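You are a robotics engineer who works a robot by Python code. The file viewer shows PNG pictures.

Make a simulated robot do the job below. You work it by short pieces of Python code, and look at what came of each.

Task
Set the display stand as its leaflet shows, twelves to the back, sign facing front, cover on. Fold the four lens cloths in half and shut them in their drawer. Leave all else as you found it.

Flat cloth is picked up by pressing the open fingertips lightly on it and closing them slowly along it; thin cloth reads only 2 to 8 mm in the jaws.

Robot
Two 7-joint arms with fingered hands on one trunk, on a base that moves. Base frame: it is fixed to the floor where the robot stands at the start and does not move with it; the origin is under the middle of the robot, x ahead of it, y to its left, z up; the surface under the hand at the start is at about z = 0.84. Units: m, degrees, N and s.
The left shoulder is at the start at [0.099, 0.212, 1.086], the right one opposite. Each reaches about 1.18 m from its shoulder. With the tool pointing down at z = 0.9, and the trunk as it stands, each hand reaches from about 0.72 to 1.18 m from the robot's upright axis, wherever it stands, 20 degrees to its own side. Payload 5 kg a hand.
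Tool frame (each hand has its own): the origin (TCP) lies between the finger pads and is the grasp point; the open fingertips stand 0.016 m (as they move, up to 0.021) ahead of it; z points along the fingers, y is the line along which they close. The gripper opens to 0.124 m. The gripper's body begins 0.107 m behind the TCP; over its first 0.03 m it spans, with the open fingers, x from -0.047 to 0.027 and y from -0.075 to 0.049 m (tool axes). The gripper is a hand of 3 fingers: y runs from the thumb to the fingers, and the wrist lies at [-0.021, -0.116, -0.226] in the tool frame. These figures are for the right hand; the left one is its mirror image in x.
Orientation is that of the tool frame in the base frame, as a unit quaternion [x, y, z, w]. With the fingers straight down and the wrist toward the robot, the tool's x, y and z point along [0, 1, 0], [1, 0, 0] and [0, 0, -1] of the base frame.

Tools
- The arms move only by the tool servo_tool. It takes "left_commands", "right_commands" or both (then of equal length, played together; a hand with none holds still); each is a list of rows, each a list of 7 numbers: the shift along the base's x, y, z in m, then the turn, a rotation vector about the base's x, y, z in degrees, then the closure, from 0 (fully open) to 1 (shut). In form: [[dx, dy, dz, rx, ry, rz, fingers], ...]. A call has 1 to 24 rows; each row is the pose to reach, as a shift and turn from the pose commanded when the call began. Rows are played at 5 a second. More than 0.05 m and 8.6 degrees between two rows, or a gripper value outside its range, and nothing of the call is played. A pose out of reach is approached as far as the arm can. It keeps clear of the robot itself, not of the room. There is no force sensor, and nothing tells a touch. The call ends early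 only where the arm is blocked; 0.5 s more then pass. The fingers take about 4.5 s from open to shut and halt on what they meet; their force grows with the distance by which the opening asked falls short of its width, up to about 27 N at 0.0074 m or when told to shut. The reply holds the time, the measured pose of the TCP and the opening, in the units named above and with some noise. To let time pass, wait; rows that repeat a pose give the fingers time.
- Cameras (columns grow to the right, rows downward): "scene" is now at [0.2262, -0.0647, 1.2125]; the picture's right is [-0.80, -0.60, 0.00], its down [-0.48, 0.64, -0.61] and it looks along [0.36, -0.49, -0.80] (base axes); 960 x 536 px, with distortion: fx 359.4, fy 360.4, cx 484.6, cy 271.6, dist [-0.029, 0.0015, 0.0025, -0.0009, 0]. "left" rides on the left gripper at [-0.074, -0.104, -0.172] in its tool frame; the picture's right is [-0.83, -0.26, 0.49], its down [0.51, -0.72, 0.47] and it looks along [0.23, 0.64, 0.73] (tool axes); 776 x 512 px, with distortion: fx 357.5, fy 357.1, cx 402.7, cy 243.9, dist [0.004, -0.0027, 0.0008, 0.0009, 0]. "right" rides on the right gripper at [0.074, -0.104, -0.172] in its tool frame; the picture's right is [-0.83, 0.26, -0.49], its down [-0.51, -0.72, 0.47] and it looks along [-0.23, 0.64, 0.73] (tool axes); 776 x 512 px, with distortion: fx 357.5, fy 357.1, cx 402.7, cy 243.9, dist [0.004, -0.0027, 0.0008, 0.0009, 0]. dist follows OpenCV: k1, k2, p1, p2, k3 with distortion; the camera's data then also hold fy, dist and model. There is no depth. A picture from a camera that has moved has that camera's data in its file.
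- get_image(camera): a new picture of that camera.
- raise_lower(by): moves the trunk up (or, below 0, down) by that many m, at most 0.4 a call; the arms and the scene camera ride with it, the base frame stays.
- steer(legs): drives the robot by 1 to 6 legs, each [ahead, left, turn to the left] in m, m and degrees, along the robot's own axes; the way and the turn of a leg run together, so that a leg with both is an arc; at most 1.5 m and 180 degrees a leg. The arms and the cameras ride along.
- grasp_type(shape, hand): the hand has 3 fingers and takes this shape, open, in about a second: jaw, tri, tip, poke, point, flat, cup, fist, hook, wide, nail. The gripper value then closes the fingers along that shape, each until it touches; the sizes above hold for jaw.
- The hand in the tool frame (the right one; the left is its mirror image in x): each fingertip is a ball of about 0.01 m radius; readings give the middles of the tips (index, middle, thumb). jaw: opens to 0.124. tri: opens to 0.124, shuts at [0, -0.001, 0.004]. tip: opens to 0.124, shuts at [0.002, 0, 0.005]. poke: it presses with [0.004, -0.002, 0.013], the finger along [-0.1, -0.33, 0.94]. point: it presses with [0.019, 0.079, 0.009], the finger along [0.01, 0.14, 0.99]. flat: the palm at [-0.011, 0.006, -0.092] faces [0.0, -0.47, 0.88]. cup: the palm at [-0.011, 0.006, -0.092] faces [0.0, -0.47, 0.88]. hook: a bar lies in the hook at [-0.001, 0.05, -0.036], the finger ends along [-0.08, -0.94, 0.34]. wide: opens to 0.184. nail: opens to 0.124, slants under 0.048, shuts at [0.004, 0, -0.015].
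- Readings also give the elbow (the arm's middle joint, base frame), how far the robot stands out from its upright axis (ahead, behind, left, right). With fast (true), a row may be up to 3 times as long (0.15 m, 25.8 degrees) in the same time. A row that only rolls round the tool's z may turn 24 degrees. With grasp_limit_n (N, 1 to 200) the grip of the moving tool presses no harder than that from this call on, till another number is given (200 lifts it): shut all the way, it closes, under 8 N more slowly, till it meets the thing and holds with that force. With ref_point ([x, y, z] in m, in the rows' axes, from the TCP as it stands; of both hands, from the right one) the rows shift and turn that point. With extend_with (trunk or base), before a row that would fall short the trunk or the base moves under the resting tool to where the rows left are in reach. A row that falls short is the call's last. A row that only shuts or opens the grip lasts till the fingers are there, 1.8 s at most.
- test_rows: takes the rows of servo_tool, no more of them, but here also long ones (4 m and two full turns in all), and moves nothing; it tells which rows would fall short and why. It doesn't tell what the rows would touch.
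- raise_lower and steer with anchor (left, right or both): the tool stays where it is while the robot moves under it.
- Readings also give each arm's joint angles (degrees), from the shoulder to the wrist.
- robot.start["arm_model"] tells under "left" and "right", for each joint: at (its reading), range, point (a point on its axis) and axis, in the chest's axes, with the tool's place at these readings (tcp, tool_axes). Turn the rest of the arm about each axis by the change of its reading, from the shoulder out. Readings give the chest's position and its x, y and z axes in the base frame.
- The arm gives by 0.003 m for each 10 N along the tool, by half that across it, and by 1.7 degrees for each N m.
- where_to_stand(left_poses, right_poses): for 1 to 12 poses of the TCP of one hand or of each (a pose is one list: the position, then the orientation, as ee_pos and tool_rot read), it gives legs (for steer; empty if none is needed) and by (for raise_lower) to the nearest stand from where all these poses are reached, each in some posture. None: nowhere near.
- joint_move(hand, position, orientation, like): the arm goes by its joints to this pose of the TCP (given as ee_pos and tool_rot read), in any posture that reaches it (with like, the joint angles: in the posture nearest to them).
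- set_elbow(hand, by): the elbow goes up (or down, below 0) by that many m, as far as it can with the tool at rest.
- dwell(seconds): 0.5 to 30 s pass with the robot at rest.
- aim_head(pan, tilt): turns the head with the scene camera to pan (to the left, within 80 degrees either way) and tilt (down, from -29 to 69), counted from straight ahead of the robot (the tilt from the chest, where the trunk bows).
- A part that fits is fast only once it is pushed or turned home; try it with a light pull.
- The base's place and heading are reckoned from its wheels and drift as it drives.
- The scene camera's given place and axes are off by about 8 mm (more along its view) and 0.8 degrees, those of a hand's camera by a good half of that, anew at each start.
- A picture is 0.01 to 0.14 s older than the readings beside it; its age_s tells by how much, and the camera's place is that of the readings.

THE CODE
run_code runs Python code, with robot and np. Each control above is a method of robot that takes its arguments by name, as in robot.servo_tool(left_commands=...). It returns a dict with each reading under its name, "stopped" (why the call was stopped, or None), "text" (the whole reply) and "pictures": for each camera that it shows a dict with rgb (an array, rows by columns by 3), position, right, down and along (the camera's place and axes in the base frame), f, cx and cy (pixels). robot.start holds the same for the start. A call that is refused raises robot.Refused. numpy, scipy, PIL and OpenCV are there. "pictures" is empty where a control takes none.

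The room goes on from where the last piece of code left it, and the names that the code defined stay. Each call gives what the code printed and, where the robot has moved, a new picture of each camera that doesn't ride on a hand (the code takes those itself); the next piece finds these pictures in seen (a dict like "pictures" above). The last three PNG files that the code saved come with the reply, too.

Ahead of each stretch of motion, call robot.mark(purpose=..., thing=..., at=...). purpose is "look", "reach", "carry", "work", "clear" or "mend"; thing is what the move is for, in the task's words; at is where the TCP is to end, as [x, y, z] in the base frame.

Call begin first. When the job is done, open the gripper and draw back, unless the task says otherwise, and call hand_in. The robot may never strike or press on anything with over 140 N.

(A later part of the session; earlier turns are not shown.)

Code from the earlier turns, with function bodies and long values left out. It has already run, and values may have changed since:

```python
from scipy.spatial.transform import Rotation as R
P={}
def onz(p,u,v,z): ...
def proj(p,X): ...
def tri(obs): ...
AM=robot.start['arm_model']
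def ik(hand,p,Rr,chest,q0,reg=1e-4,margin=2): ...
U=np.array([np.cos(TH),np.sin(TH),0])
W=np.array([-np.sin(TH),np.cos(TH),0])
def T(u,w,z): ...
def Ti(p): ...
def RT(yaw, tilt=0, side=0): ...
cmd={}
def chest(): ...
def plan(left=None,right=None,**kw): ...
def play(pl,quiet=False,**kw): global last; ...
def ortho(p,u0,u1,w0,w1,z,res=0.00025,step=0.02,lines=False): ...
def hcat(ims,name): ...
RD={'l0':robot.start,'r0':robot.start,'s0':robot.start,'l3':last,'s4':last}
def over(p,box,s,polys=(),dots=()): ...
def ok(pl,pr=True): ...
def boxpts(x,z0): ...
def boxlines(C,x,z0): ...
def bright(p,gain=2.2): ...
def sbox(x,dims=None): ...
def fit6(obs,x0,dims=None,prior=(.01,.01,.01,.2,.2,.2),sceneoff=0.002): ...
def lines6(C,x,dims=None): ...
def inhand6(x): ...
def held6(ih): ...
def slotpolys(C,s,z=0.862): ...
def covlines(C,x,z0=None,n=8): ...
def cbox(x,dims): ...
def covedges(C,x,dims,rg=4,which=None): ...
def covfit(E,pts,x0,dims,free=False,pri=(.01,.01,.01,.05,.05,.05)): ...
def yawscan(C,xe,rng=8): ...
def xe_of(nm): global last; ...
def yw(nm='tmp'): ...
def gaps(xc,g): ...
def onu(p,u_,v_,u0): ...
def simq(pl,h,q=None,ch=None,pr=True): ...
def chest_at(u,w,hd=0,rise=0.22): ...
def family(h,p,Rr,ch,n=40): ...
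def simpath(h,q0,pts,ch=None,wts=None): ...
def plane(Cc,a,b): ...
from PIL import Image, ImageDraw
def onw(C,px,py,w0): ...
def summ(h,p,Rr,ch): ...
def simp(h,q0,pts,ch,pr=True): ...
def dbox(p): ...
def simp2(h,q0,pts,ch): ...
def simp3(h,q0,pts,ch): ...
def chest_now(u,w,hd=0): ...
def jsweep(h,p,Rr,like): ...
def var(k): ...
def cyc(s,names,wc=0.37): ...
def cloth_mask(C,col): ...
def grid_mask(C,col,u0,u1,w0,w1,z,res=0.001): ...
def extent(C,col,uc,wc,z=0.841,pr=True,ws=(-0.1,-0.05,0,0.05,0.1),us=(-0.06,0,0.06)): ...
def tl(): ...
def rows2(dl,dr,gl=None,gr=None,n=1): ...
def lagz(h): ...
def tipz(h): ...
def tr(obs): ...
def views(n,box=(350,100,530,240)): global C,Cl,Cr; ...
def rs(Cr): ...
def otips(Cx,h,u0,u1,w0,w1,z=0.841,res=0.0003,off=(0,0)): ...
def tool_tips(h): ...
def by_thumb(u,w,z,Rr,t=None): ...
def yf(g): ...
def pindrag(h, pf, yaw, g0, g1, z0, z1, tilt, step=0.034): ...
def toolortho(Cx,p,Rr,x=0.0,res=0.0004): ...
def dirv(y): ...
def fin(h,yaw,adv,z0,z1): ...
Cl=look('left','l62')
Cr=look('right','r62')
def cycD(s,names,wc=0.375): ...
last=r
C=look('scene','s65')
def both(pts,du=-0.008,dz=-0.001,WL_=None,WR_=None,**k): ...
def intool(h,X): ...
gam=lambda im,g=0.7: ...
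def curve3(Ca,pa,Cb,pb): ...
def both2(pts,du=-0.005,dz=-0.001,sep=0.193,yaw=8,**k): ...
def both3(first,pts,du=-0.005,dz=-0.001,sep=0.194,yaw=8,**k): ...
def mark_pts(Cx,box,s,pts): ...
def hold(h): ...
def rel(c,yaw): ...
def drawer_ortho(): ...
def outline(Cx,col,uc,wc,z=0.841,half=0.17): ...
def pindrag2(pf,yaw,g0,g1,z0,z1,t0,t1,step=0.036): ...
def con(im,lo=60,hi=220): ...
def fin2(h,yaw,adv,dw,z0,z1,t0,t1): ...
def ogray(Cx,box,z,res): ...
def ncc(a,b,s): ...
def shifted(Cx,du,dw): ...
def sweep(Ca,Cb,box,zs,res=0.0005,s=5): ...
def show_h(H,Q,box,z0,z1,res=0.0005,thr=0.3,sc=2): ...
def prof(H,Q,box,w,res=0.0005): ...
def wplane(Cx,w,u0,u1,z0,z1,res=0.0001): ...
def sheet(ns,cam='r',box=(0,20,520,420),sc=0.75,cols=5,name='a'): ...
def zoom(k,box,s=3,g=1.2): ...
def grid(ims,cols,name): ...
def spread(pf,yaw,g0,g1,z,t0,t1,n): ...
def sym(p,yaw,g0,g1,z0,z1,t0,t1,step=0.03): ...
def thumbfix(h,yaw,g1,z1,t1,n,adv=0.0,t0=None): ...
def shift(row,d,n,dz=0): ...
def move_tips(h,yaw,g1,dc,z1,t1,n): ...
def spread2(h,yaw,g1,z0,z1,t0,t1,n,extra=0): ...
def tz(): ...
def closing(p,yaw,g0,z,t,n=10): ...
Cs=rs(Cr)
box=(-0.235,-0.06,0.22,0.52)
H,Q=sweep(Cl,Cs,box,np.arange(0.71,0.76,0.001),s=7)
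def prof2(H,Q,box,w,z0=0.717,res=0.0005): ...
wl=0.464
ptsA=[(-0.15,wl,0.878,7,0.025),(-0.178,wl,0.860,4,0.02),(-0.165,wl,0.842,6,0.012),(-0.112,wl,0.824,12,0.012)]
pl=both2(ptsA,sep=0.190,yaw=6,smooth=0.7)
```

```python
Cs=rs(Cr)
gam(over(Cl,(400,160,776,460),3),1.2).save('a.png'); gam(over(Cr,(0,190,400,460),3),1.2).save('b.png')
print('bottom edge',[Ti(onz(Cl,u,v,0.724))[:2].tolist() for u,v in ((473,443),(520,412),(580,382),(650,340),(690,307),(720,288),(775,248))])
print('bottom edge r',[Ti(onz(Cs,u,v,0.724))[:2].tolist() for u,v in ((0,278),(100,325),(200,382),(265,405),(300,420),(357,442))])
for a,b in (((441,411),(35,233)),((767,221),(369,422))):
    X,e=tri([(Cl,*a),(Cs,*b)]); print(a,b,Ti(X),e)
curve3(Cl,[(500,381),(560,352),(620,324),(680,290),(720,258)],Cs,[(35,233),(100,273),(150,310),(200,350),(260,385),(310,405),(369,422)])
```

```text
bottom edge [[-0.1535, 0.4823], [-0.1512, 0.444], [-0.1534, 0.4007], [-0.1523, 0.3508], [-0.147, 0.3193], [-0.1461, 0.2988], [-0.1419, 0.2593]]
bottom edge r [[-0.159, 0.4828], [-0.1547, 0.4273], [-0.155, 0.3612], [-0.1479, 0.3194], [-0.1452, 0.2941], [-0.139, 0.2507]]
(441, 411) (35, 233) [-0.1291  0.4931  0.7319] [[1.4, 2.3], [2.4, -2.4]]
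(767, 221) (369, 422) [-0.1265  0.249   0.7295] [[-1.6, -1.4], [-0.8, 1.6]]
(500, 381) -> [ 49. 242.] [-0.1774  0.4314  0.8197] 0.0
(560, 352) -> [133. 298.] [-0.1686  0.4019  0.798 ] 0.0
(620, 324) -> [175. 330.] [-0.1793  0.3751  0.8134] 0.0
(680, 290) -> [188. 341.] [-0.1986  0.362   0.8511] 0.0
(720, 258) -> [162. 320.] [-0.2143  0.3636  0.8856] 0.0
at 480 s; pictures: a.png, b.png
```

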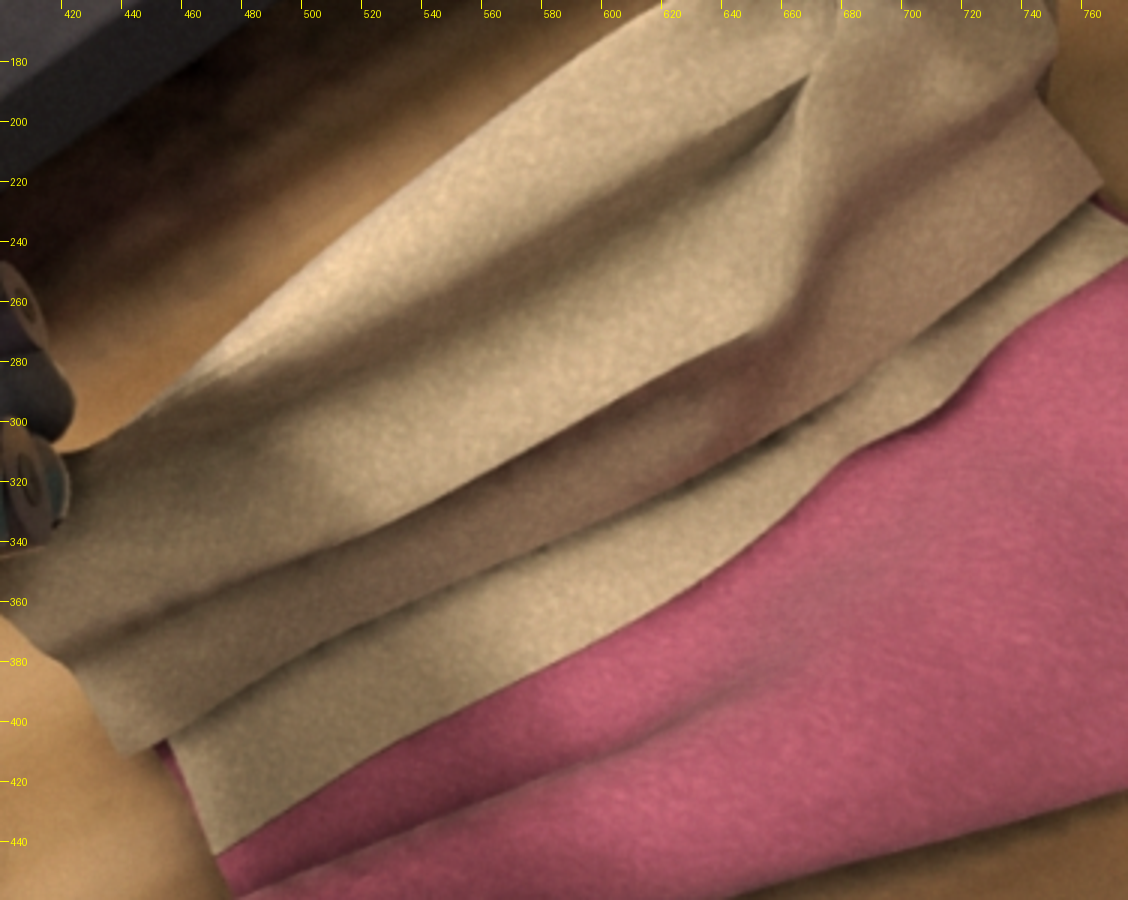

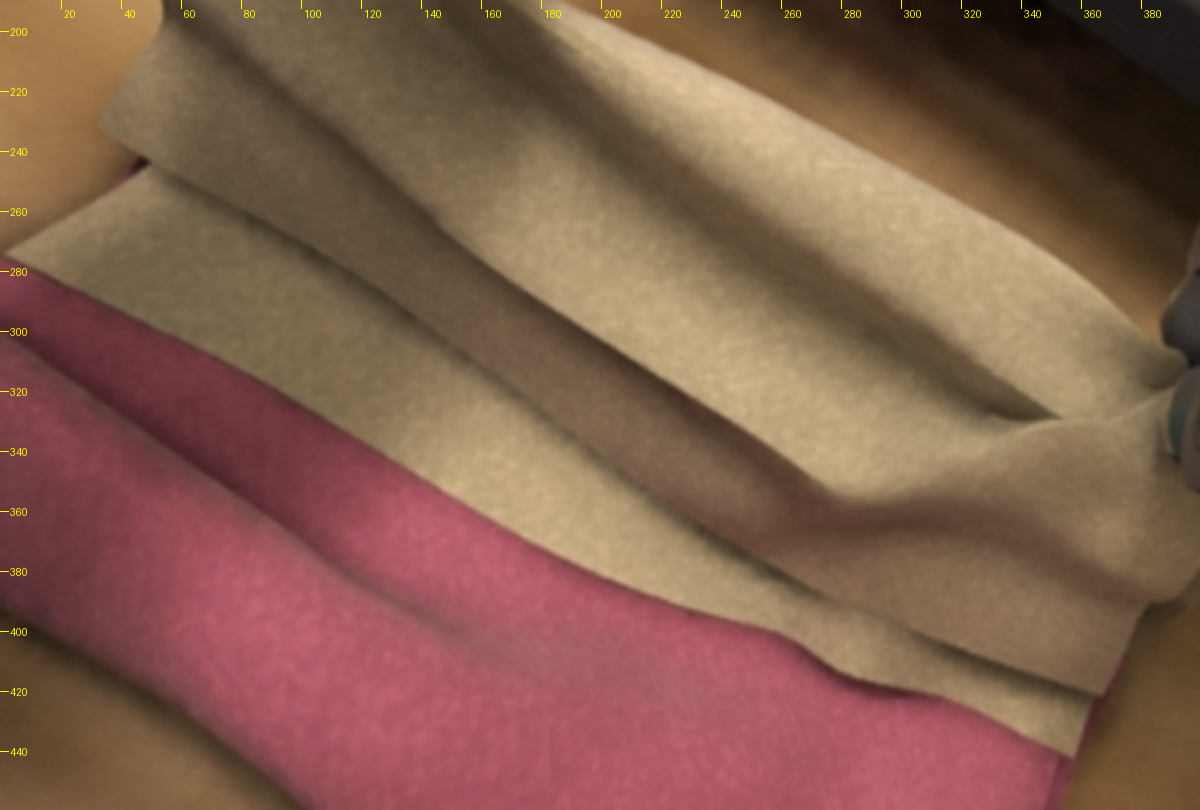

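```python
for n in (68,69,70,85,86):
    r=RD['r%d'%n]
    print(n,[(Ti(r[h+'_ee_pos']).tolist(),round(float(np.degrees(np.arcsin(R.from_quat(r[h+'_tool_rot']).apply([0,1,0])[2]))),1),r[h+'_finger_gap']) for h in ('left','right')])
hcat([gam(Image.fromarray(P['l69']['rgb']),1.4),gam(Image.fromarray(P['r69']['rgb']),1.4)],'a')
# outline of the left hand's back, seen by the right camera, cut with the hand's mid plane
Rl=R.from_quat(last['left_tool_rot']); pl_=np.array(last['left_ee_pos'])
pts=[]
for y in (0.03,0.04,0.05,0.06):
    pts.append([proj(Cs,pl_+Rl.apply([-0.009,y,z]))[0] for z in np.linspace(0,-0.12,7)])
gam(over(Cr,(0,0,300,200),4,polys=pts),1.5).save('b.png')
```

```text
68 [([-0.0685, 0.4811, 0.792], 14.0, 0.0068), ([-0.0747, 0.2968, 0.7925], 13.9, 0.0043)]
69 [([-0.0523, 0.4807, 0.7861], 28.2, 0.0068), ([-0.0572, 0.2964, 0.7704], 28.7, 0.004)]
70 [([-0.1225, 0.4866, 0.7896], 2.0, 0.0065), ([-0.1042, 0.2905, 0.7788], 2.1, 0.004)]
85 [([-0.1509, 0.479, 0.8846], -0.3, 0.0382), ([-0.0866, 0.3127, 0.7512], 18.1, 0.0266)]
86 [([-0.151, 0.4791, 0.8848], -0.3, 0.0382), ([-0.0825, 0.2869, 0.7375], 18.0, 0.0252)]
at 480 s; pictures: a.png, b.png
```

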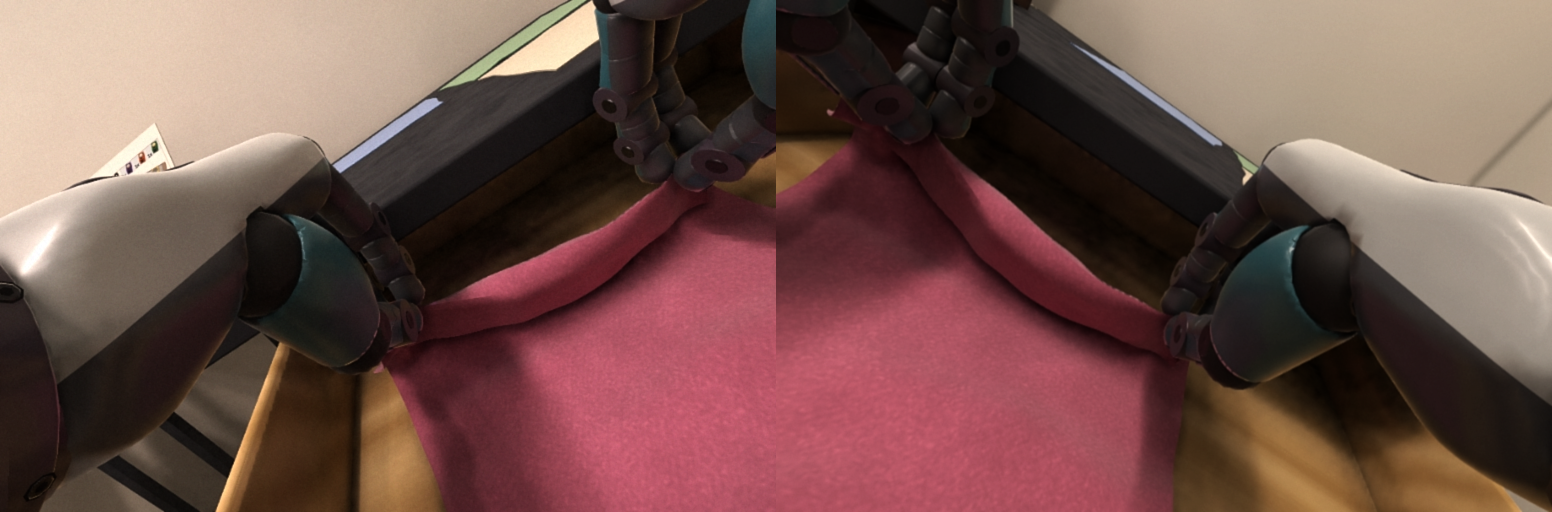

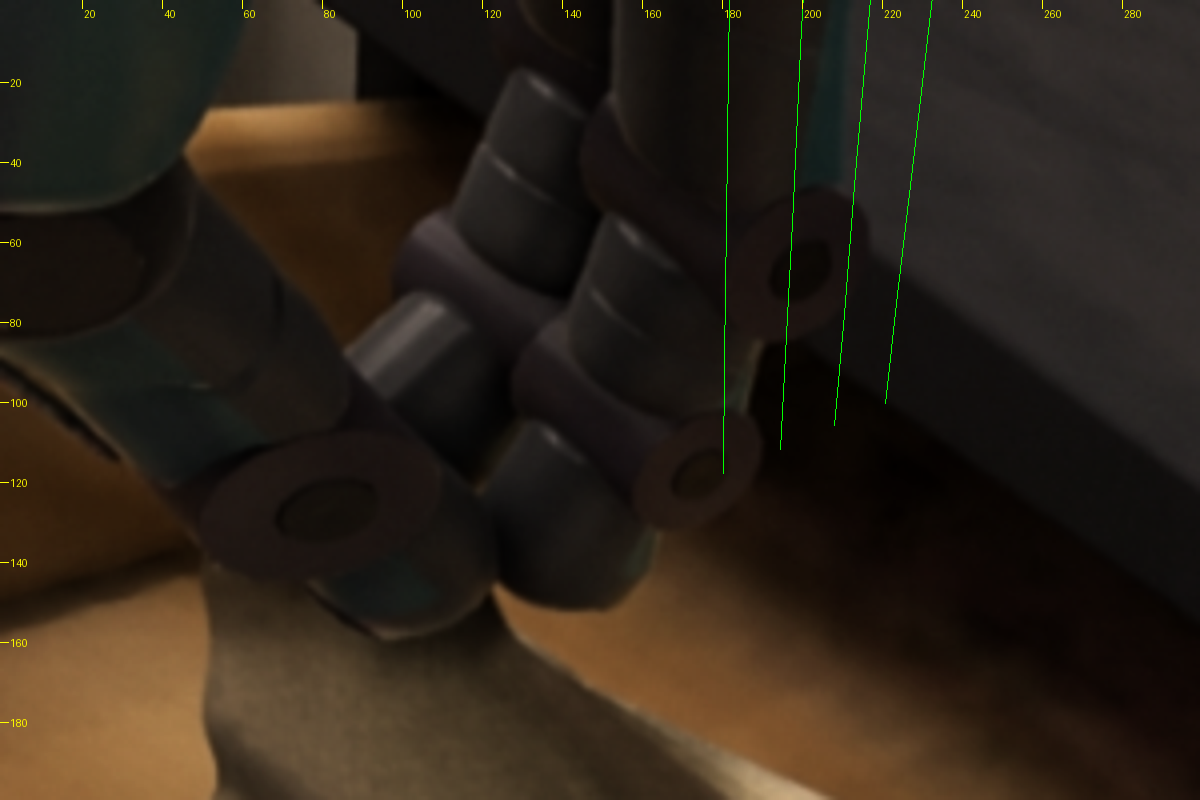

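```python
Lp=[(-0.128,0.463,0.829,12,0.012),(-0.146,0.461,0.826,12,0.012),(-0.143,0.461,0.815,13,0.008),(-0.126,0.461,0.803,15,0.012),(-0.095,0.462,0.773,21,0.015),(-0.068,0.462,0.7435,26,0.012)]
Rp=[(-0.128,0.274,0.828,12,0.012),(-0.140,0.273,0.825,12,0.012),(-0.138,0.273,0.814,13,0.008),(-0.123,0.273,0.802,15,0.012),(-0.093,0.273,0.772,21,0.015),(-0.066,0.273,0.7435,26,0.012)]
ns=[2,2,1.5,2,3.5,4]
L=[dict(p=T(u,w,z),R=RT(-6,t),n=n) for (u,w,z,t,v),n in zip(Lp,ns)]; Rr=[dict(p=T(u,w,z),R=RT(6,t),n=n) for (u,w,z,t,v),n in zip(Rp,ns)]
pl=plan(L,Rr,smooth=0.4)
print(len(pl['left']),ok(pl))
for h in pl: o=simq(pl,h,pr=False); print(h,min(x[1][1] for x in o), max(x[0][3] for x in o), max(x[2] for x in o), o[-1][0].round(), o[-1][1])
print([Ti(a[0]).round(3).tolist() for a in pl['left']])
assert ok(pl)
robot.mark(purpose='work',thing='cream lens cloth',at=[float(x) for x in pl['left'][-1][0]])
play(pl,quiet=True); tz()
views(110,(400,150,600,310))
```

```text
16 True
left 0.8741 127.26039447189544 0.00019612470871144039 [ 10.  32. -49. 110. -37. -56.  75.] [-0.5032  0.8741  0.9594]
right -0.0699 124.47917468574752 0.00020170026395612025 [  9.  32. -41. 107. -23. -36.  56.] [-0.6329 -0.0087  0.9599]
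[[-0.117, 0.464, 0.826], [-0.125, 0.463, 0.828], [-0.133, 0.462, 0.828], [-0.142, 0.461, 0.827], [-0.145, 0.461, 0.822], [-0.142, 0.461, 0.815], [-0.134, 0.461, 0.809], [-0.126, 0.461, 0.803], [-0.117, 0.461, 0.794], [-0.108, 0.462, 0.786], [-0.1, 0.462, 0.778], [-0.092, 0.462, 0.77], [-0.085, 0.462, 0.762], [-0.079, 0.462, 0.755], [-0.072, 0.462, 0.748], [-0.068, 0.462, 0.744]]
left lag [-0.6  1.3  0.8] z 0.7443 gap 0.0043 h I,M,T [-95.  -94.2 -98. ] toolz [2.9 2.9 0.3] tooly [ 7.5  9.5 -4.6] u [-0.0615 -0.0573 -0.0727]
right lag [-0.9 -0.1  0.5] z 0.7440 gap 0.0076 h I,M,T [ -93.8  -94.6 -100.3] toolz [3.9 3.3 1.8] tooly [12.9 10.3 -6.1] u [-0.0545 -0.0547 -0.0717]
at 484 s; pictures: scene, a.png, b.png
```

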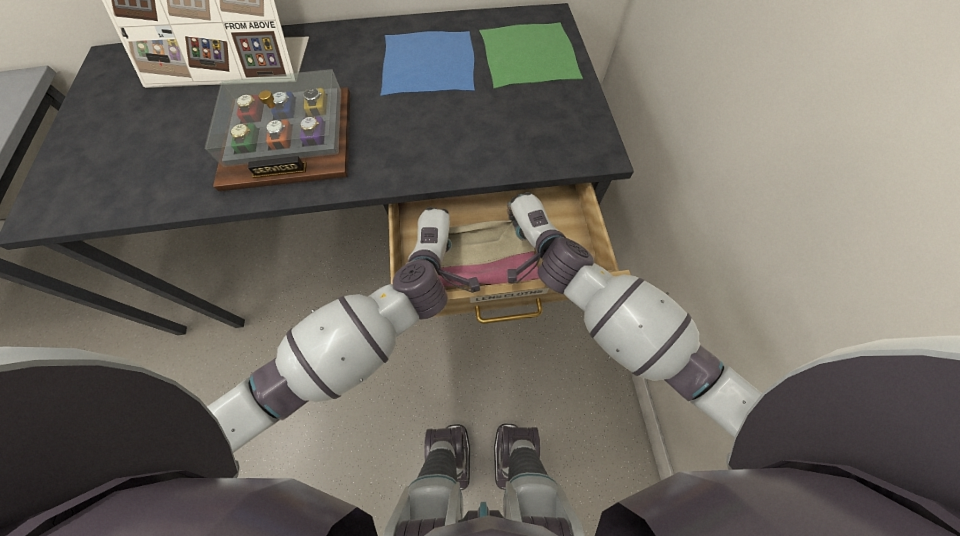

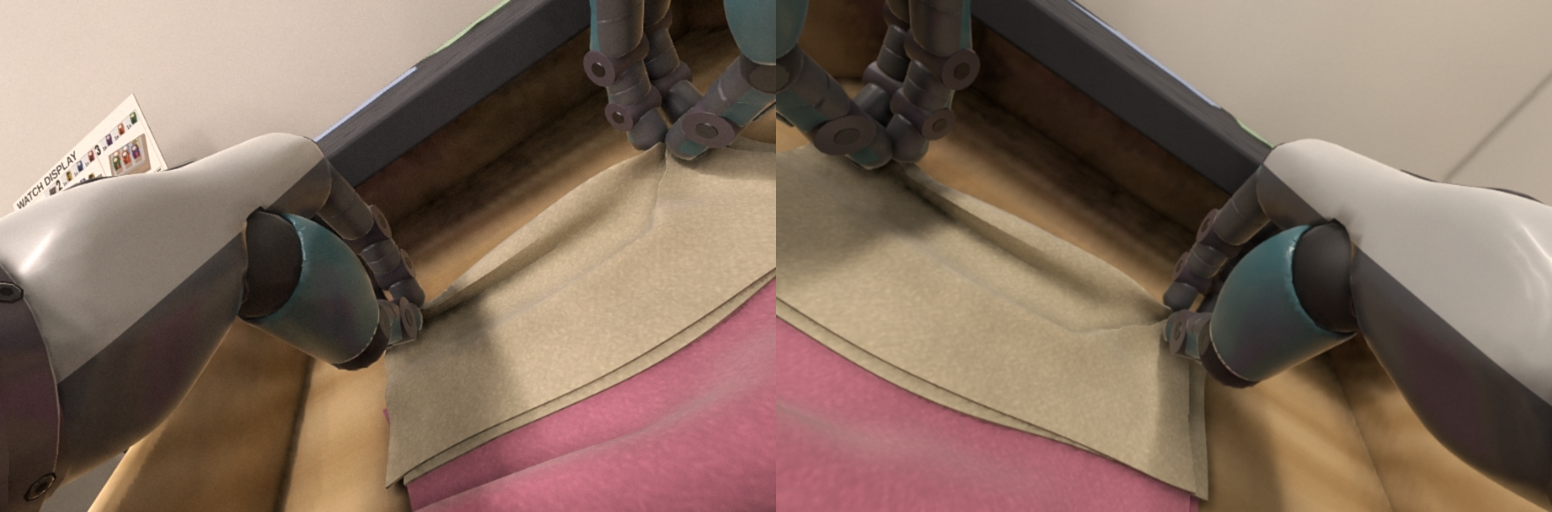

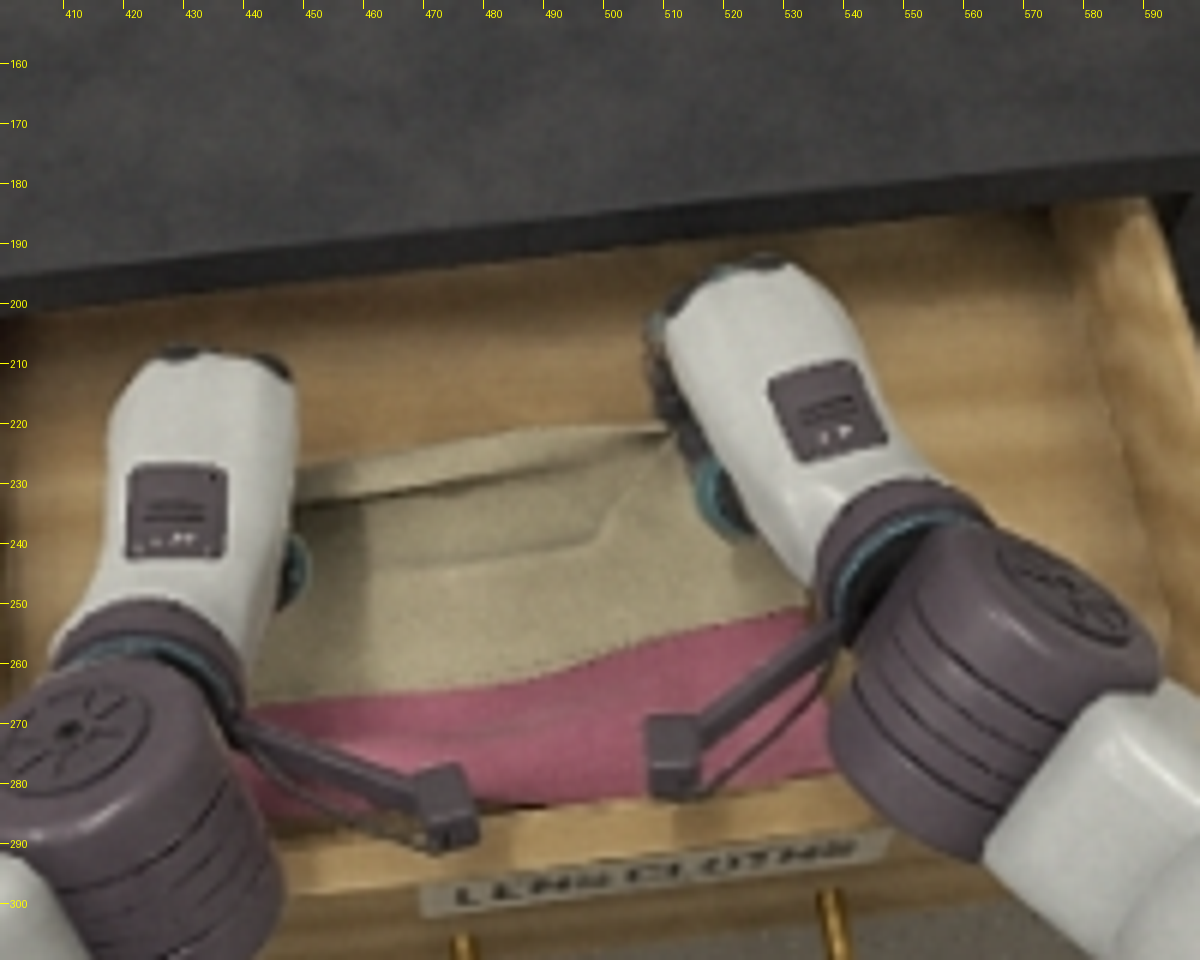

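```python
def relA(h,yaw):
    c=Ti(cmd[h][0])
    return [dict(p=T(c[0]+0.001,c[1],c[2]-0.001),g=0.93,n=2),dict(p=T(c[0],c[1],c[2]),g=0.86,n=2),dict(p=T(c[0]-0.006,c[1],c[2]+0.03),g=0.86,n=2.5),
            dict(p=T(c[0]-0.022,c[1],c[2]+0.085),R=RT(yaw,20),g=0.80,n=2.5),dict(p=T(-0.105,c[1],0.885),R=RT(yaw,8),g=0.72,n=2.5)]
pl=plan(relA('left',-6),relA('right',6),smooth=0.4)
print(len(pl['left']),ok(pl)); assert ok(pl)
robot.mark(purpose='clear',thing='cream lens cloth',at=[float(x) for x in pl['left'][-1][0]])
play(pl,quiet=True); tz()
views(111,(400,170,600,310)); drawer_ortho()
```

```text
13 True
left lag [-1.3  1.7  1.1] z 0.8861 gap 0.0342 h I,M,T [44.9 45.4 39.5] toolz [5.1 4.5 2.6] tooly [ 26.9  26.7 -28.5] u [-0.0801 -0.0778 -0.1341]
right lag [-0.7 -0.2  1.6] z 0.8866 gap 0.0346 h I,M,T [44.8 45.7 39.8] toolz [5.6 4.7 2.9] tooly [ 27.   27.2 -28.6] u [-0.0791 -0.0766 -0.1334]
at 490 s; pictures: scene, a.png, b.png, c.png
```

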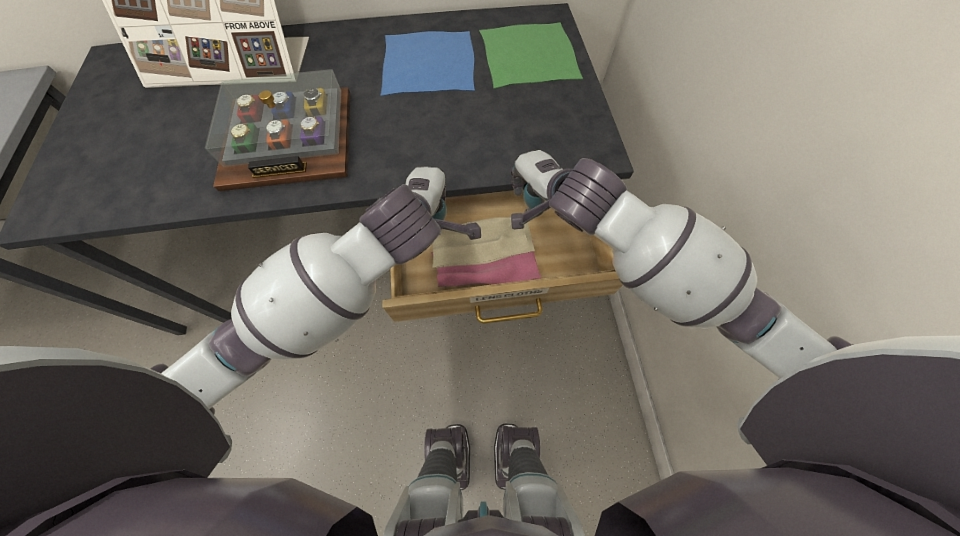

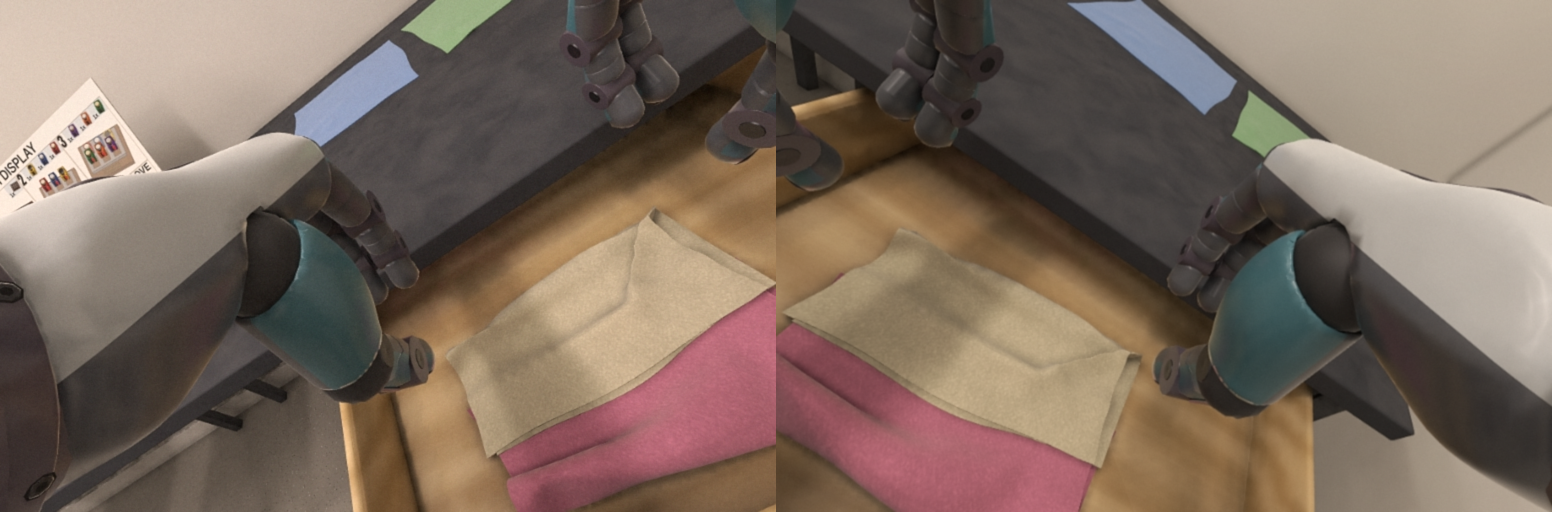

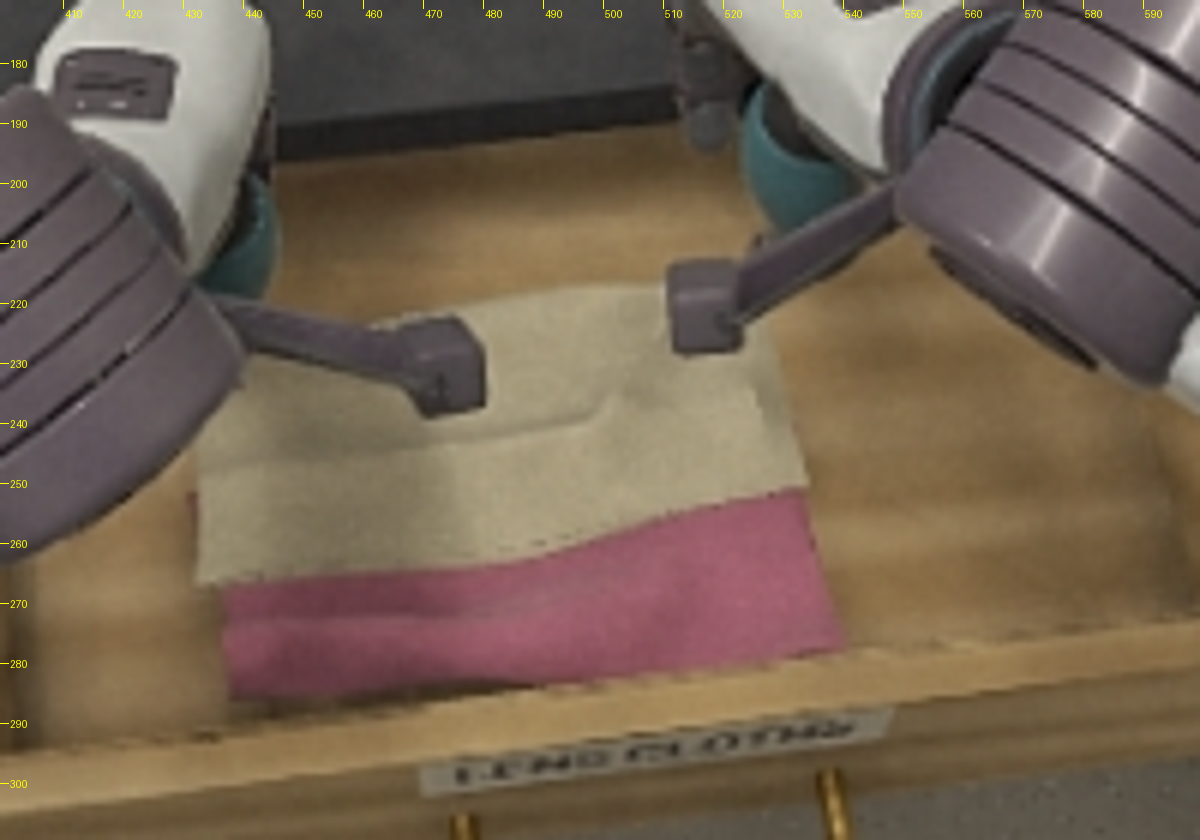

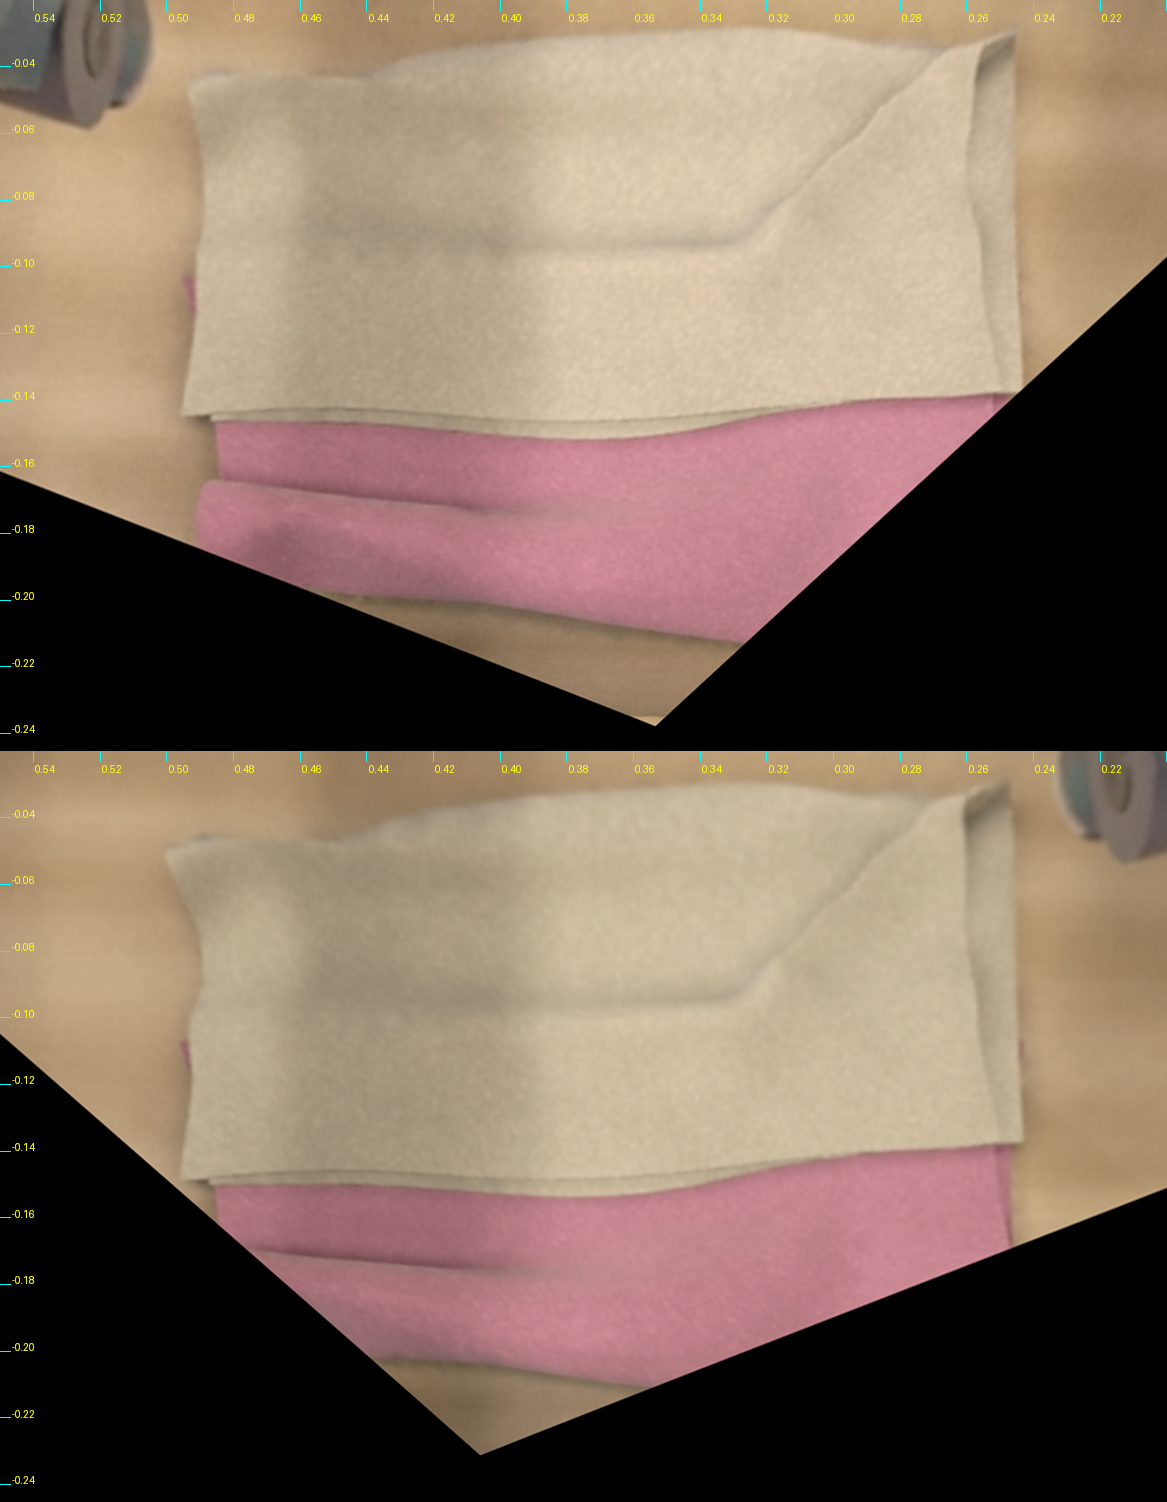

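```python
def pose(u,w,z,yaw,t=0): return [float(x) for x in np.r_[T(u,w,z),RT(yaw,t).as_quat()]]
gL,gR=[pose(0.428,0.248,0.852,-6,-1)],[pose(0.423,0.053,0.852,6,-1)]
bL,bR=[pose(0.4425,0.538,0.852,-9,-1)],[pose(0.42,0.343,0.852,1,-1)]
dL,dR=[pose(-0.183,0.464,0.75,-6,-2),pose(-0.054,0.464,0.862,-6,24),pose(-0.1,0.464,0.95,-6,5)],[pose(-0.188,0.274,0.75,6,-2),pose(-0.059,0.274,0.862,6,24),pose(-0.1,0.274,0.95,6,5)]
for nm,(a,b) in dict(green=(gL,gR),blue=(bL,bR),green_d=(gL+dL,gR+dR),blue_d=(bL+dL,bR+dR),all=(gL+bL+dL,gR+bR+dR)).items():
    r=robot.where_to_stand(left_poses=a,right_poses=b); print(nm,{k:r[k] for k in r if k in ('legs','by')}, r['text'][:300].replace('\n',' | '))
print(last['chest position'],Ti(last['chest position']),last['chest axes'])
print(robot.start['chest position'],robot.start['chest axes'],robot.start['trunk travel left (down, up)'],robot.start['stands out'])
```

```text
green {'legs': [[0.225, 0.0, 0.0]], 'by': -0.1} legs: [[0.225, 0.0, 0.0]] | by: -0.1
blue {'legs': [[0.15, 0.0, 0.0]], 'by': -0.2} legs: [[0.15, 0.0, 0.0]] | by: -0.2
green_d {'legs': [[0.525, 0.375, 0.0]], 'by': -0.1} legs: [[0.525, 0.375, 0.0]] | by: -0.1
blue_d {'legs': [[0.225, 0.225, 0.0], [0.0, 0.0, -15.0]], 'by': 0.0} legs: [[0.225, 0.225, 0.0], [0.0, 0.0, -15.0]] | by: 0.0
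all {'legs': [[0.525, 0.375, 0.0]], 'by': -0.1} legs: [[0.525, 0.375, 0.0]] | by: -0.1
[-0.1635, -0.148, 1.3792] [-0.6282  0.4423  1.3792] [[0.8993, -0.4176, -0.1296], [0.4212, 0.907, 0.0], [0.1175, -0.0546, 0.9916]]
[0.0828, 0.0, 1.0982] [[0.8074, 0.0, -0.59], [0.0, 1.0, 0.0], [0.59, 0.0, 0.8074]] [-0.275, 0.288] [0.73, 0.3, 0.43, 0.73]
at 490 s; pictures: scene
```

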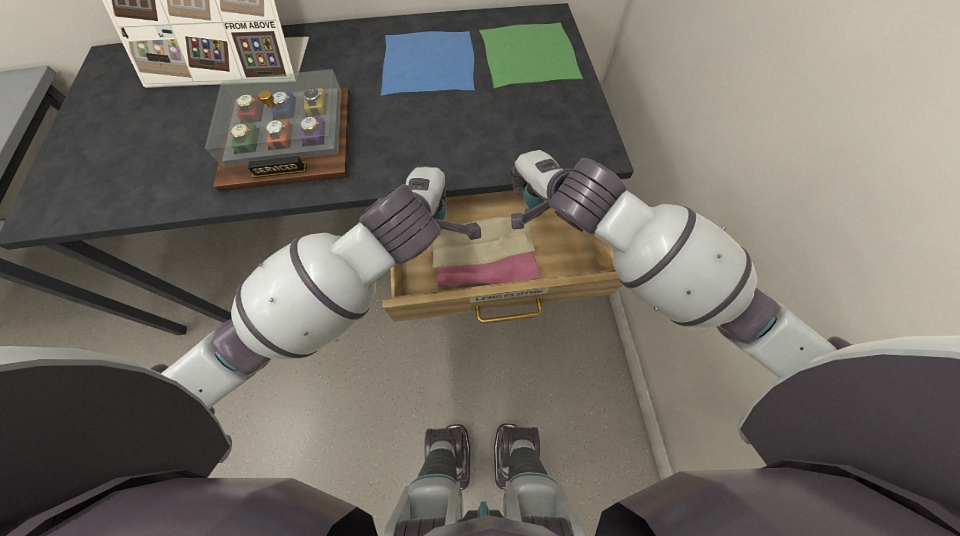

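```python
ch=chest()
def maxu(h,w,yaw,t,z=0.853,ch=None,q0=None):
    ch=ch or chest(); q=np.array(last[h+'_joint angles'],float) if q0 is None else q0; best=None
    for u in np.arange(-0.05,0.6,0.01):
        q,e,jp=ik(h,T(u,w,z),RT(yaw,t),ch,q,margin=2)
        if u>0.05 and (e>0.001 or q[3]<18): break
        best=(round(u,2),q.round().tolist(),Ti(jp[3]).round(2).tolist())
    return best
for h,w,yaw in (('left',0.55,-8),('right',0.345,0),('left',0.25,-12),('right',0.05,0)):
    for t in (-1,15,30,45): print(h,w,t,maxu(h,w,yaw,t))
print(AM['left']['range'])
```

```text
left 0.55 -1 (np.float64(0.39), [69.0, 12.0, -40.0, 26.0, 36.0, -46.0, 8.0], [-0.14, 0.66, 1.17])
left 0.55 15 (np.float64(0.44), [69.0, 11.0, -47.0, 20.0, 39.0, -24.0, 10.0], [-0.14, 0.66, 1.17])
left 0.55 30 (np.float64(0.46), [67.0, 13.0, -56.0, 22.0, 6.0, -7.0, 51.0], [-0.16, 0.67, 1.15])
left 0.55 45 (np.float64(0.46), [63.0, 12.0, -55.0, 19.0, -110.0, -16.0, 165.0], [-0.17, 0.66, 1.13])
right 0.345 -1 (np.float64(0.33), [68.0, -4.0, -44.0, 27.0, 24.0, -48.0, 20.0], [-0.21, 0.23, 1.17])
right 0.345 15 (np.float64(0.38), [68.0, -6.0, -47.0, 22.0, 14.0, -28.0, 30.0], [-0.21, 0.24, 1.16])
right 0.345 30 (np.float64(0.4), [64.0, -6.0, -43.0, 23.0, -23.0, -15.0, 60.0], [-0.22, 0.24, 1.13])
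right 0.345 45 (np.float64(0.4), [60.0, -6.0, -46.0, 21.0, -97.0, -18.0, 134.0], [-0.24, 0.25, 1.11])
left 0.25 -1 (np.float64(0.32), [70.0, -9.0, -42.0, 20.0, 19.0, -46.0, 25.0], [-0.17, 0.49, 1.19])
left 0.25 15 (np.float64(0.36), [67.0, -5.0, -48.0, 26.0, 7.0, -33.0, 40.0], [-0.17, 0.52, 1.15])
left 0.25 30 (np.float64(0.39), [66.0, -7.0, -50.0, 19.0, -29.0, -18.0, 75.0], [-0.18, 0.51, 1.15])
left 0.25 45 (np.float64(0.38), [60.0, -4.0, -55.0, 25.0, -74.0, -25.0, 121.0], [-0.2, 0.53, 1.11])
right 0.05 -1 (np.float64(0.32), [72.0, 11.0, -42.0, 20.0, 48.0, -43.0, -9.0], [-0.21, 0.1, 1.19])
right 0.05 15 (np.float64(0.36), [68.0, 13.0, -48.0, 23.0, 56.0, -24.0, -10.0], [-0.23, 0.09, 1.17])
right 0.05 30 (np.float64(0.38), [71.0, 17.0, -84.0, 24.0, 37.0, 1.0, 44.0], [-0.24, 0.07, 1.17])
right 0.05 45 (np.float64(0.38), [58.0, 7.0, -8.0, 21.0, -38.0, 16.0, 47.0], [-0.26, 0.12, 1.1])
[[-66.0, 170.0], [-23.0, 147.0], [-147.0, 147.0], [2.0, 144.0], [-164.0, 164.0], [-115.0, 115.0], [-172.0, 172.0]]
at 490 s; pictures: none, as the robot has not moved
```

```python
extent(C,'blue',0.437,0.441,ws=(-0.11,-0.085,-0.05,0,0.05,0.085,0.11),us=(-0.1,0,0.1))
extent(C,'green',0.43,0.152,ws=(-0.11,-0.095,-0.05,0,0.05,0.095,0.11),us=(-0.1,0,0.1))
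ortho(C,0.25,0.62,-0.02,0.72,0.841,res=0.0006).save('a.png')
def tcp_thumb(u,w,yaw,t,g):
    o=RT(yaw,t).apply([0,-yf(g),0.004]); return np.array([u-o@U,w-o@W,-o[2]])
aL=tcp_thumb(0.344,0.551,-9,20,0.8); aR=tcp_thumb(0.321,0.351,2,20,0.8); print(aL,aR)
L=[dict(p=T(0.0,0.485,0.905),R=RT(-7,11),g=0.74,v=0.045),dict(p=T(aL[0]-0.03,aL[1],0.895),R=RT(-9,20),g=0.8,v=0.045),dict(p=T(aL[0],aL[1],0.876),v=0.02),dict(p=T(aL[0],aL[1],0.8595),v=0.008)]
Rr=[dict(p=T(-0.005,0.292,0.905),R=RT(5,11),g=0.74,v=0.045),dict(p=T(aR[0]-0.03,aR[1],0.895),R=RT(2,20),g=0.8,v=0.043),dict(p=T(aR[0],aR[1],0.875),v=0.02),dict(p=T(aR[0],aR[1],0.858),v=0.008)]
pl=plan(L,Rr,smooth=0.7)
print(len(pl['left']),ok(pl))
for h in pl: simq(pl,h)
```

```text
u front/back at w [0.331 0.356 0.391 0.441 0.491 0.526 0.551] [[0.3015, 0.5505], [0.2995, 0.5545], [0.3085, 0.5645], [0.3085, 0.5675], [0.3165, 0.5655], [0.3175, 0.5655], [0.3175, 0.5695]] 
  w right/left [[0.3265, 0.5765], [0.3125, 0.5685], [0.3105, 0.5565]]
  u front/back at w [0.042 0.057 0.102 0.152 0.202 0.247 0.262] [[0.3045, 0.5555], [0.3055, 0.5555], [0.3075, 0.5585], [0.3065, 0.5615], [0.3095, 0.5565], [0.3045, 0.5535], [0.3015, 0.5555]] 
  w right/left [[0.0305, 0.2775], [0.0245, 0.2755], [0.0295, 0.2775]]
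[0.3632531  0.54795061 0.01135162] [0.34048122 0.3516803  0.01135162]
16 True
   [ 20.  35. -44. 128.  -3. -83.  56.] [-0.43  0.88  0.99] 0.0003
   [ 25.  36. -41. 122.   3. -77.  53.] [-0.39  0.89  1.  ] 0.0
   [ 31.  36. -40. 112.   6. -69.  49.] [-0.36  0.88  1.02] 0.0
   [ 36.  34. -40. 100.   9. -61.  46.] [-0.33  0.86  1.03] 0.0
   [ 42.  32. -40.  87.  12. -52.  41.] [-0.29  0.84  1.05] 0.0001
   [ 49.  28. -41.  72.  16. -42.  36.] [-0.24  0.81  1.07] 0.0001
   [ 53.  25. -42.  61.  17. -36.  32.] [-0.22  0.78  1.08] 0.0001
   [ 53.  24. -42.  59.  17. -34.  32.] [-0.22  0.77  1.08] 0.0002
   [ 53.  24. -42.  59.  17. -34.  32.] [-0.22  0.77  1.08] 0.0
   [ 24.  39. -44. 125.  10. -70.  44.] [-0.55 -0.07  1.01] 0.0002
   [ 31.  33. -45. 117.  11. -69.  42.] [-0.49 -0.03  1.01] 0.0
   [ 36.  27. -45. 106.  10. -65.  40.] [-0.43  0.    1.01] 0.0
   [ 42.  21. -46.  94.   8. -60.  39.] [-0.38  0.04  1.01] 0.0
   [ 48.  15. -46.  79.   7. -53.  38.] [-0.33  0.09  1.03] 0.0001
   [ 54.   8. -46.  62.   6. -44.  37.] [-0.28  0.14  1.07] 0.0001
   [ 57.   4. -47.  51.   6. -37.  37.] [-0.26  0.17  1.09] 0.0001
   [ 57.   3. -47.  48.   5. -35.  37.] [-0.26  0.18  1.09] 0.0002
   [ 57.   3. -47.  48.   5. -35.  37.] [-0.26  0.18  1.09] 0.0001
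at 490 s; pictures: scene, a.png
```

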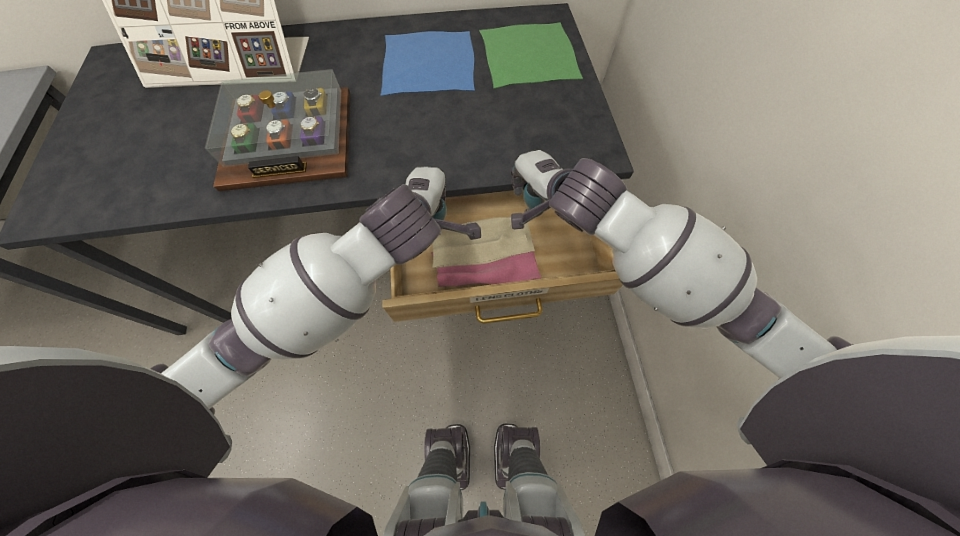

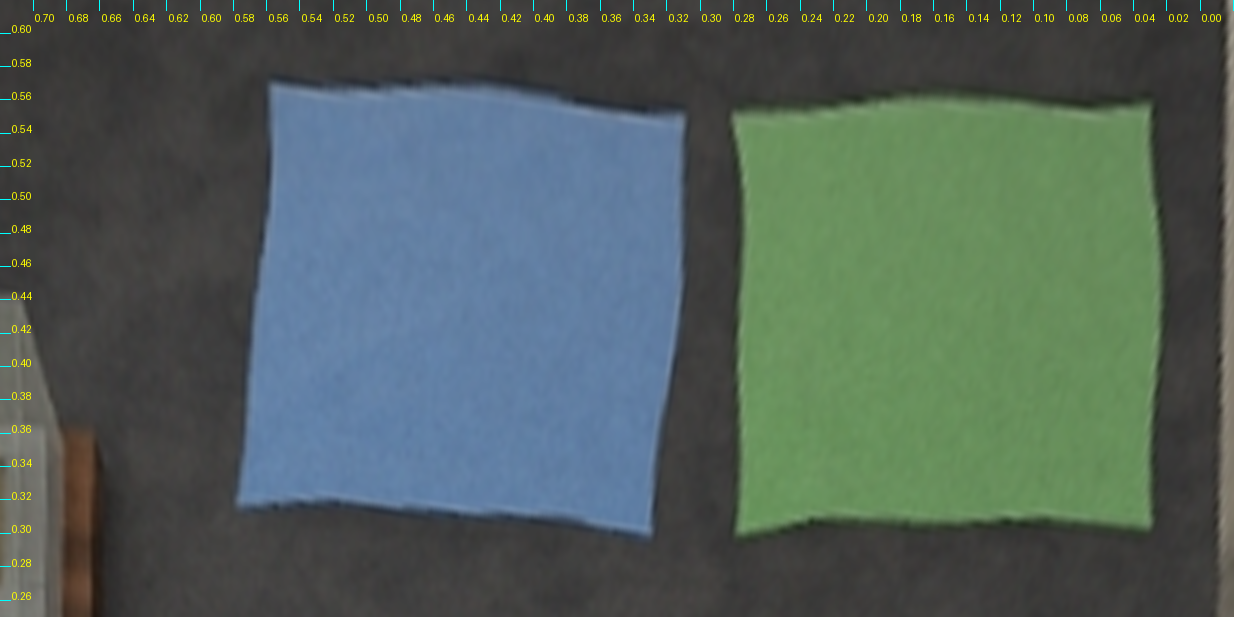

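```python
def stand_clear(pl,q=None):
    q=np.array(last['left_joint angles'] if q is None else q,float); out=[]
    lo=np.array([0.05,0.655,0.84]); hi=np.array([0.335,1.05,0.955])
    for p,Rr,g in pl['left']:
        q,e,jp=ik('left',p,Rr,chest(),q,margin=1); el=Ti(jp[3]); wr=Ti(p+Rr.apply([0.021,-0.116,-0.226])); Ln=np.linalg.norm(el-wr); m=9
        for s in np.arange(0,Ln,0.01):
            x=wr+(el-wr)*s/Ln; r=max(0.05,0.08*np.sqrt(max(0,1-((s-0.19)/0.125)**2)))
            m=min(m,np.linalg.norm(x-np.clip(x,lo,hi))-r)
        out.append(round(m,3))
    return out,q
o,q=stand_clear(pl); print(o)
for t in (20,12,8):
    a=tcp_thumb(0.344,0.551,-9,t,0.8)
    print(t,stand_clear({'left':[(T(a[0]-d,a[1],0.8515+a[2]),RT(-9,t),0.8) for d in np.arange(0,0.21,0.03)]},q)[0])
```

```text
[np.float64(0.292), np.float64(0.264), np.float64(0.237), np.float64(0.208), np.float64(0.177), np.float64(0.147), np.float64(0.12), np.float64(0.096), np.float64(0.073), np.float64(0.056), np.float64(0.045), np.float64(0.037), np.float64(0.03), np.float64(0.025), np.float64(0.02), np.float64(0.018)]
20 [np.float64(0.02), np.float64(0.02), np.float64(0.025), np.float64(0.036), np.float64(0.04), np.float64(0.048), np.float64(0.06)]
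12 [np.float64(0.042), np.float64(0.038), np.float64(0.038), np.float64(0.043), np.float64(0.053), np.float64(0.061), np.float64(0.068)]
8 [np.float64(0.053), np.float64(0.048), np.float64(0.046), np.float64(0.048), np.float64(0.055), np.float64(0.066), np.float64(0.073)]
at 490 s; pictures: none, as the robot has not moved
```

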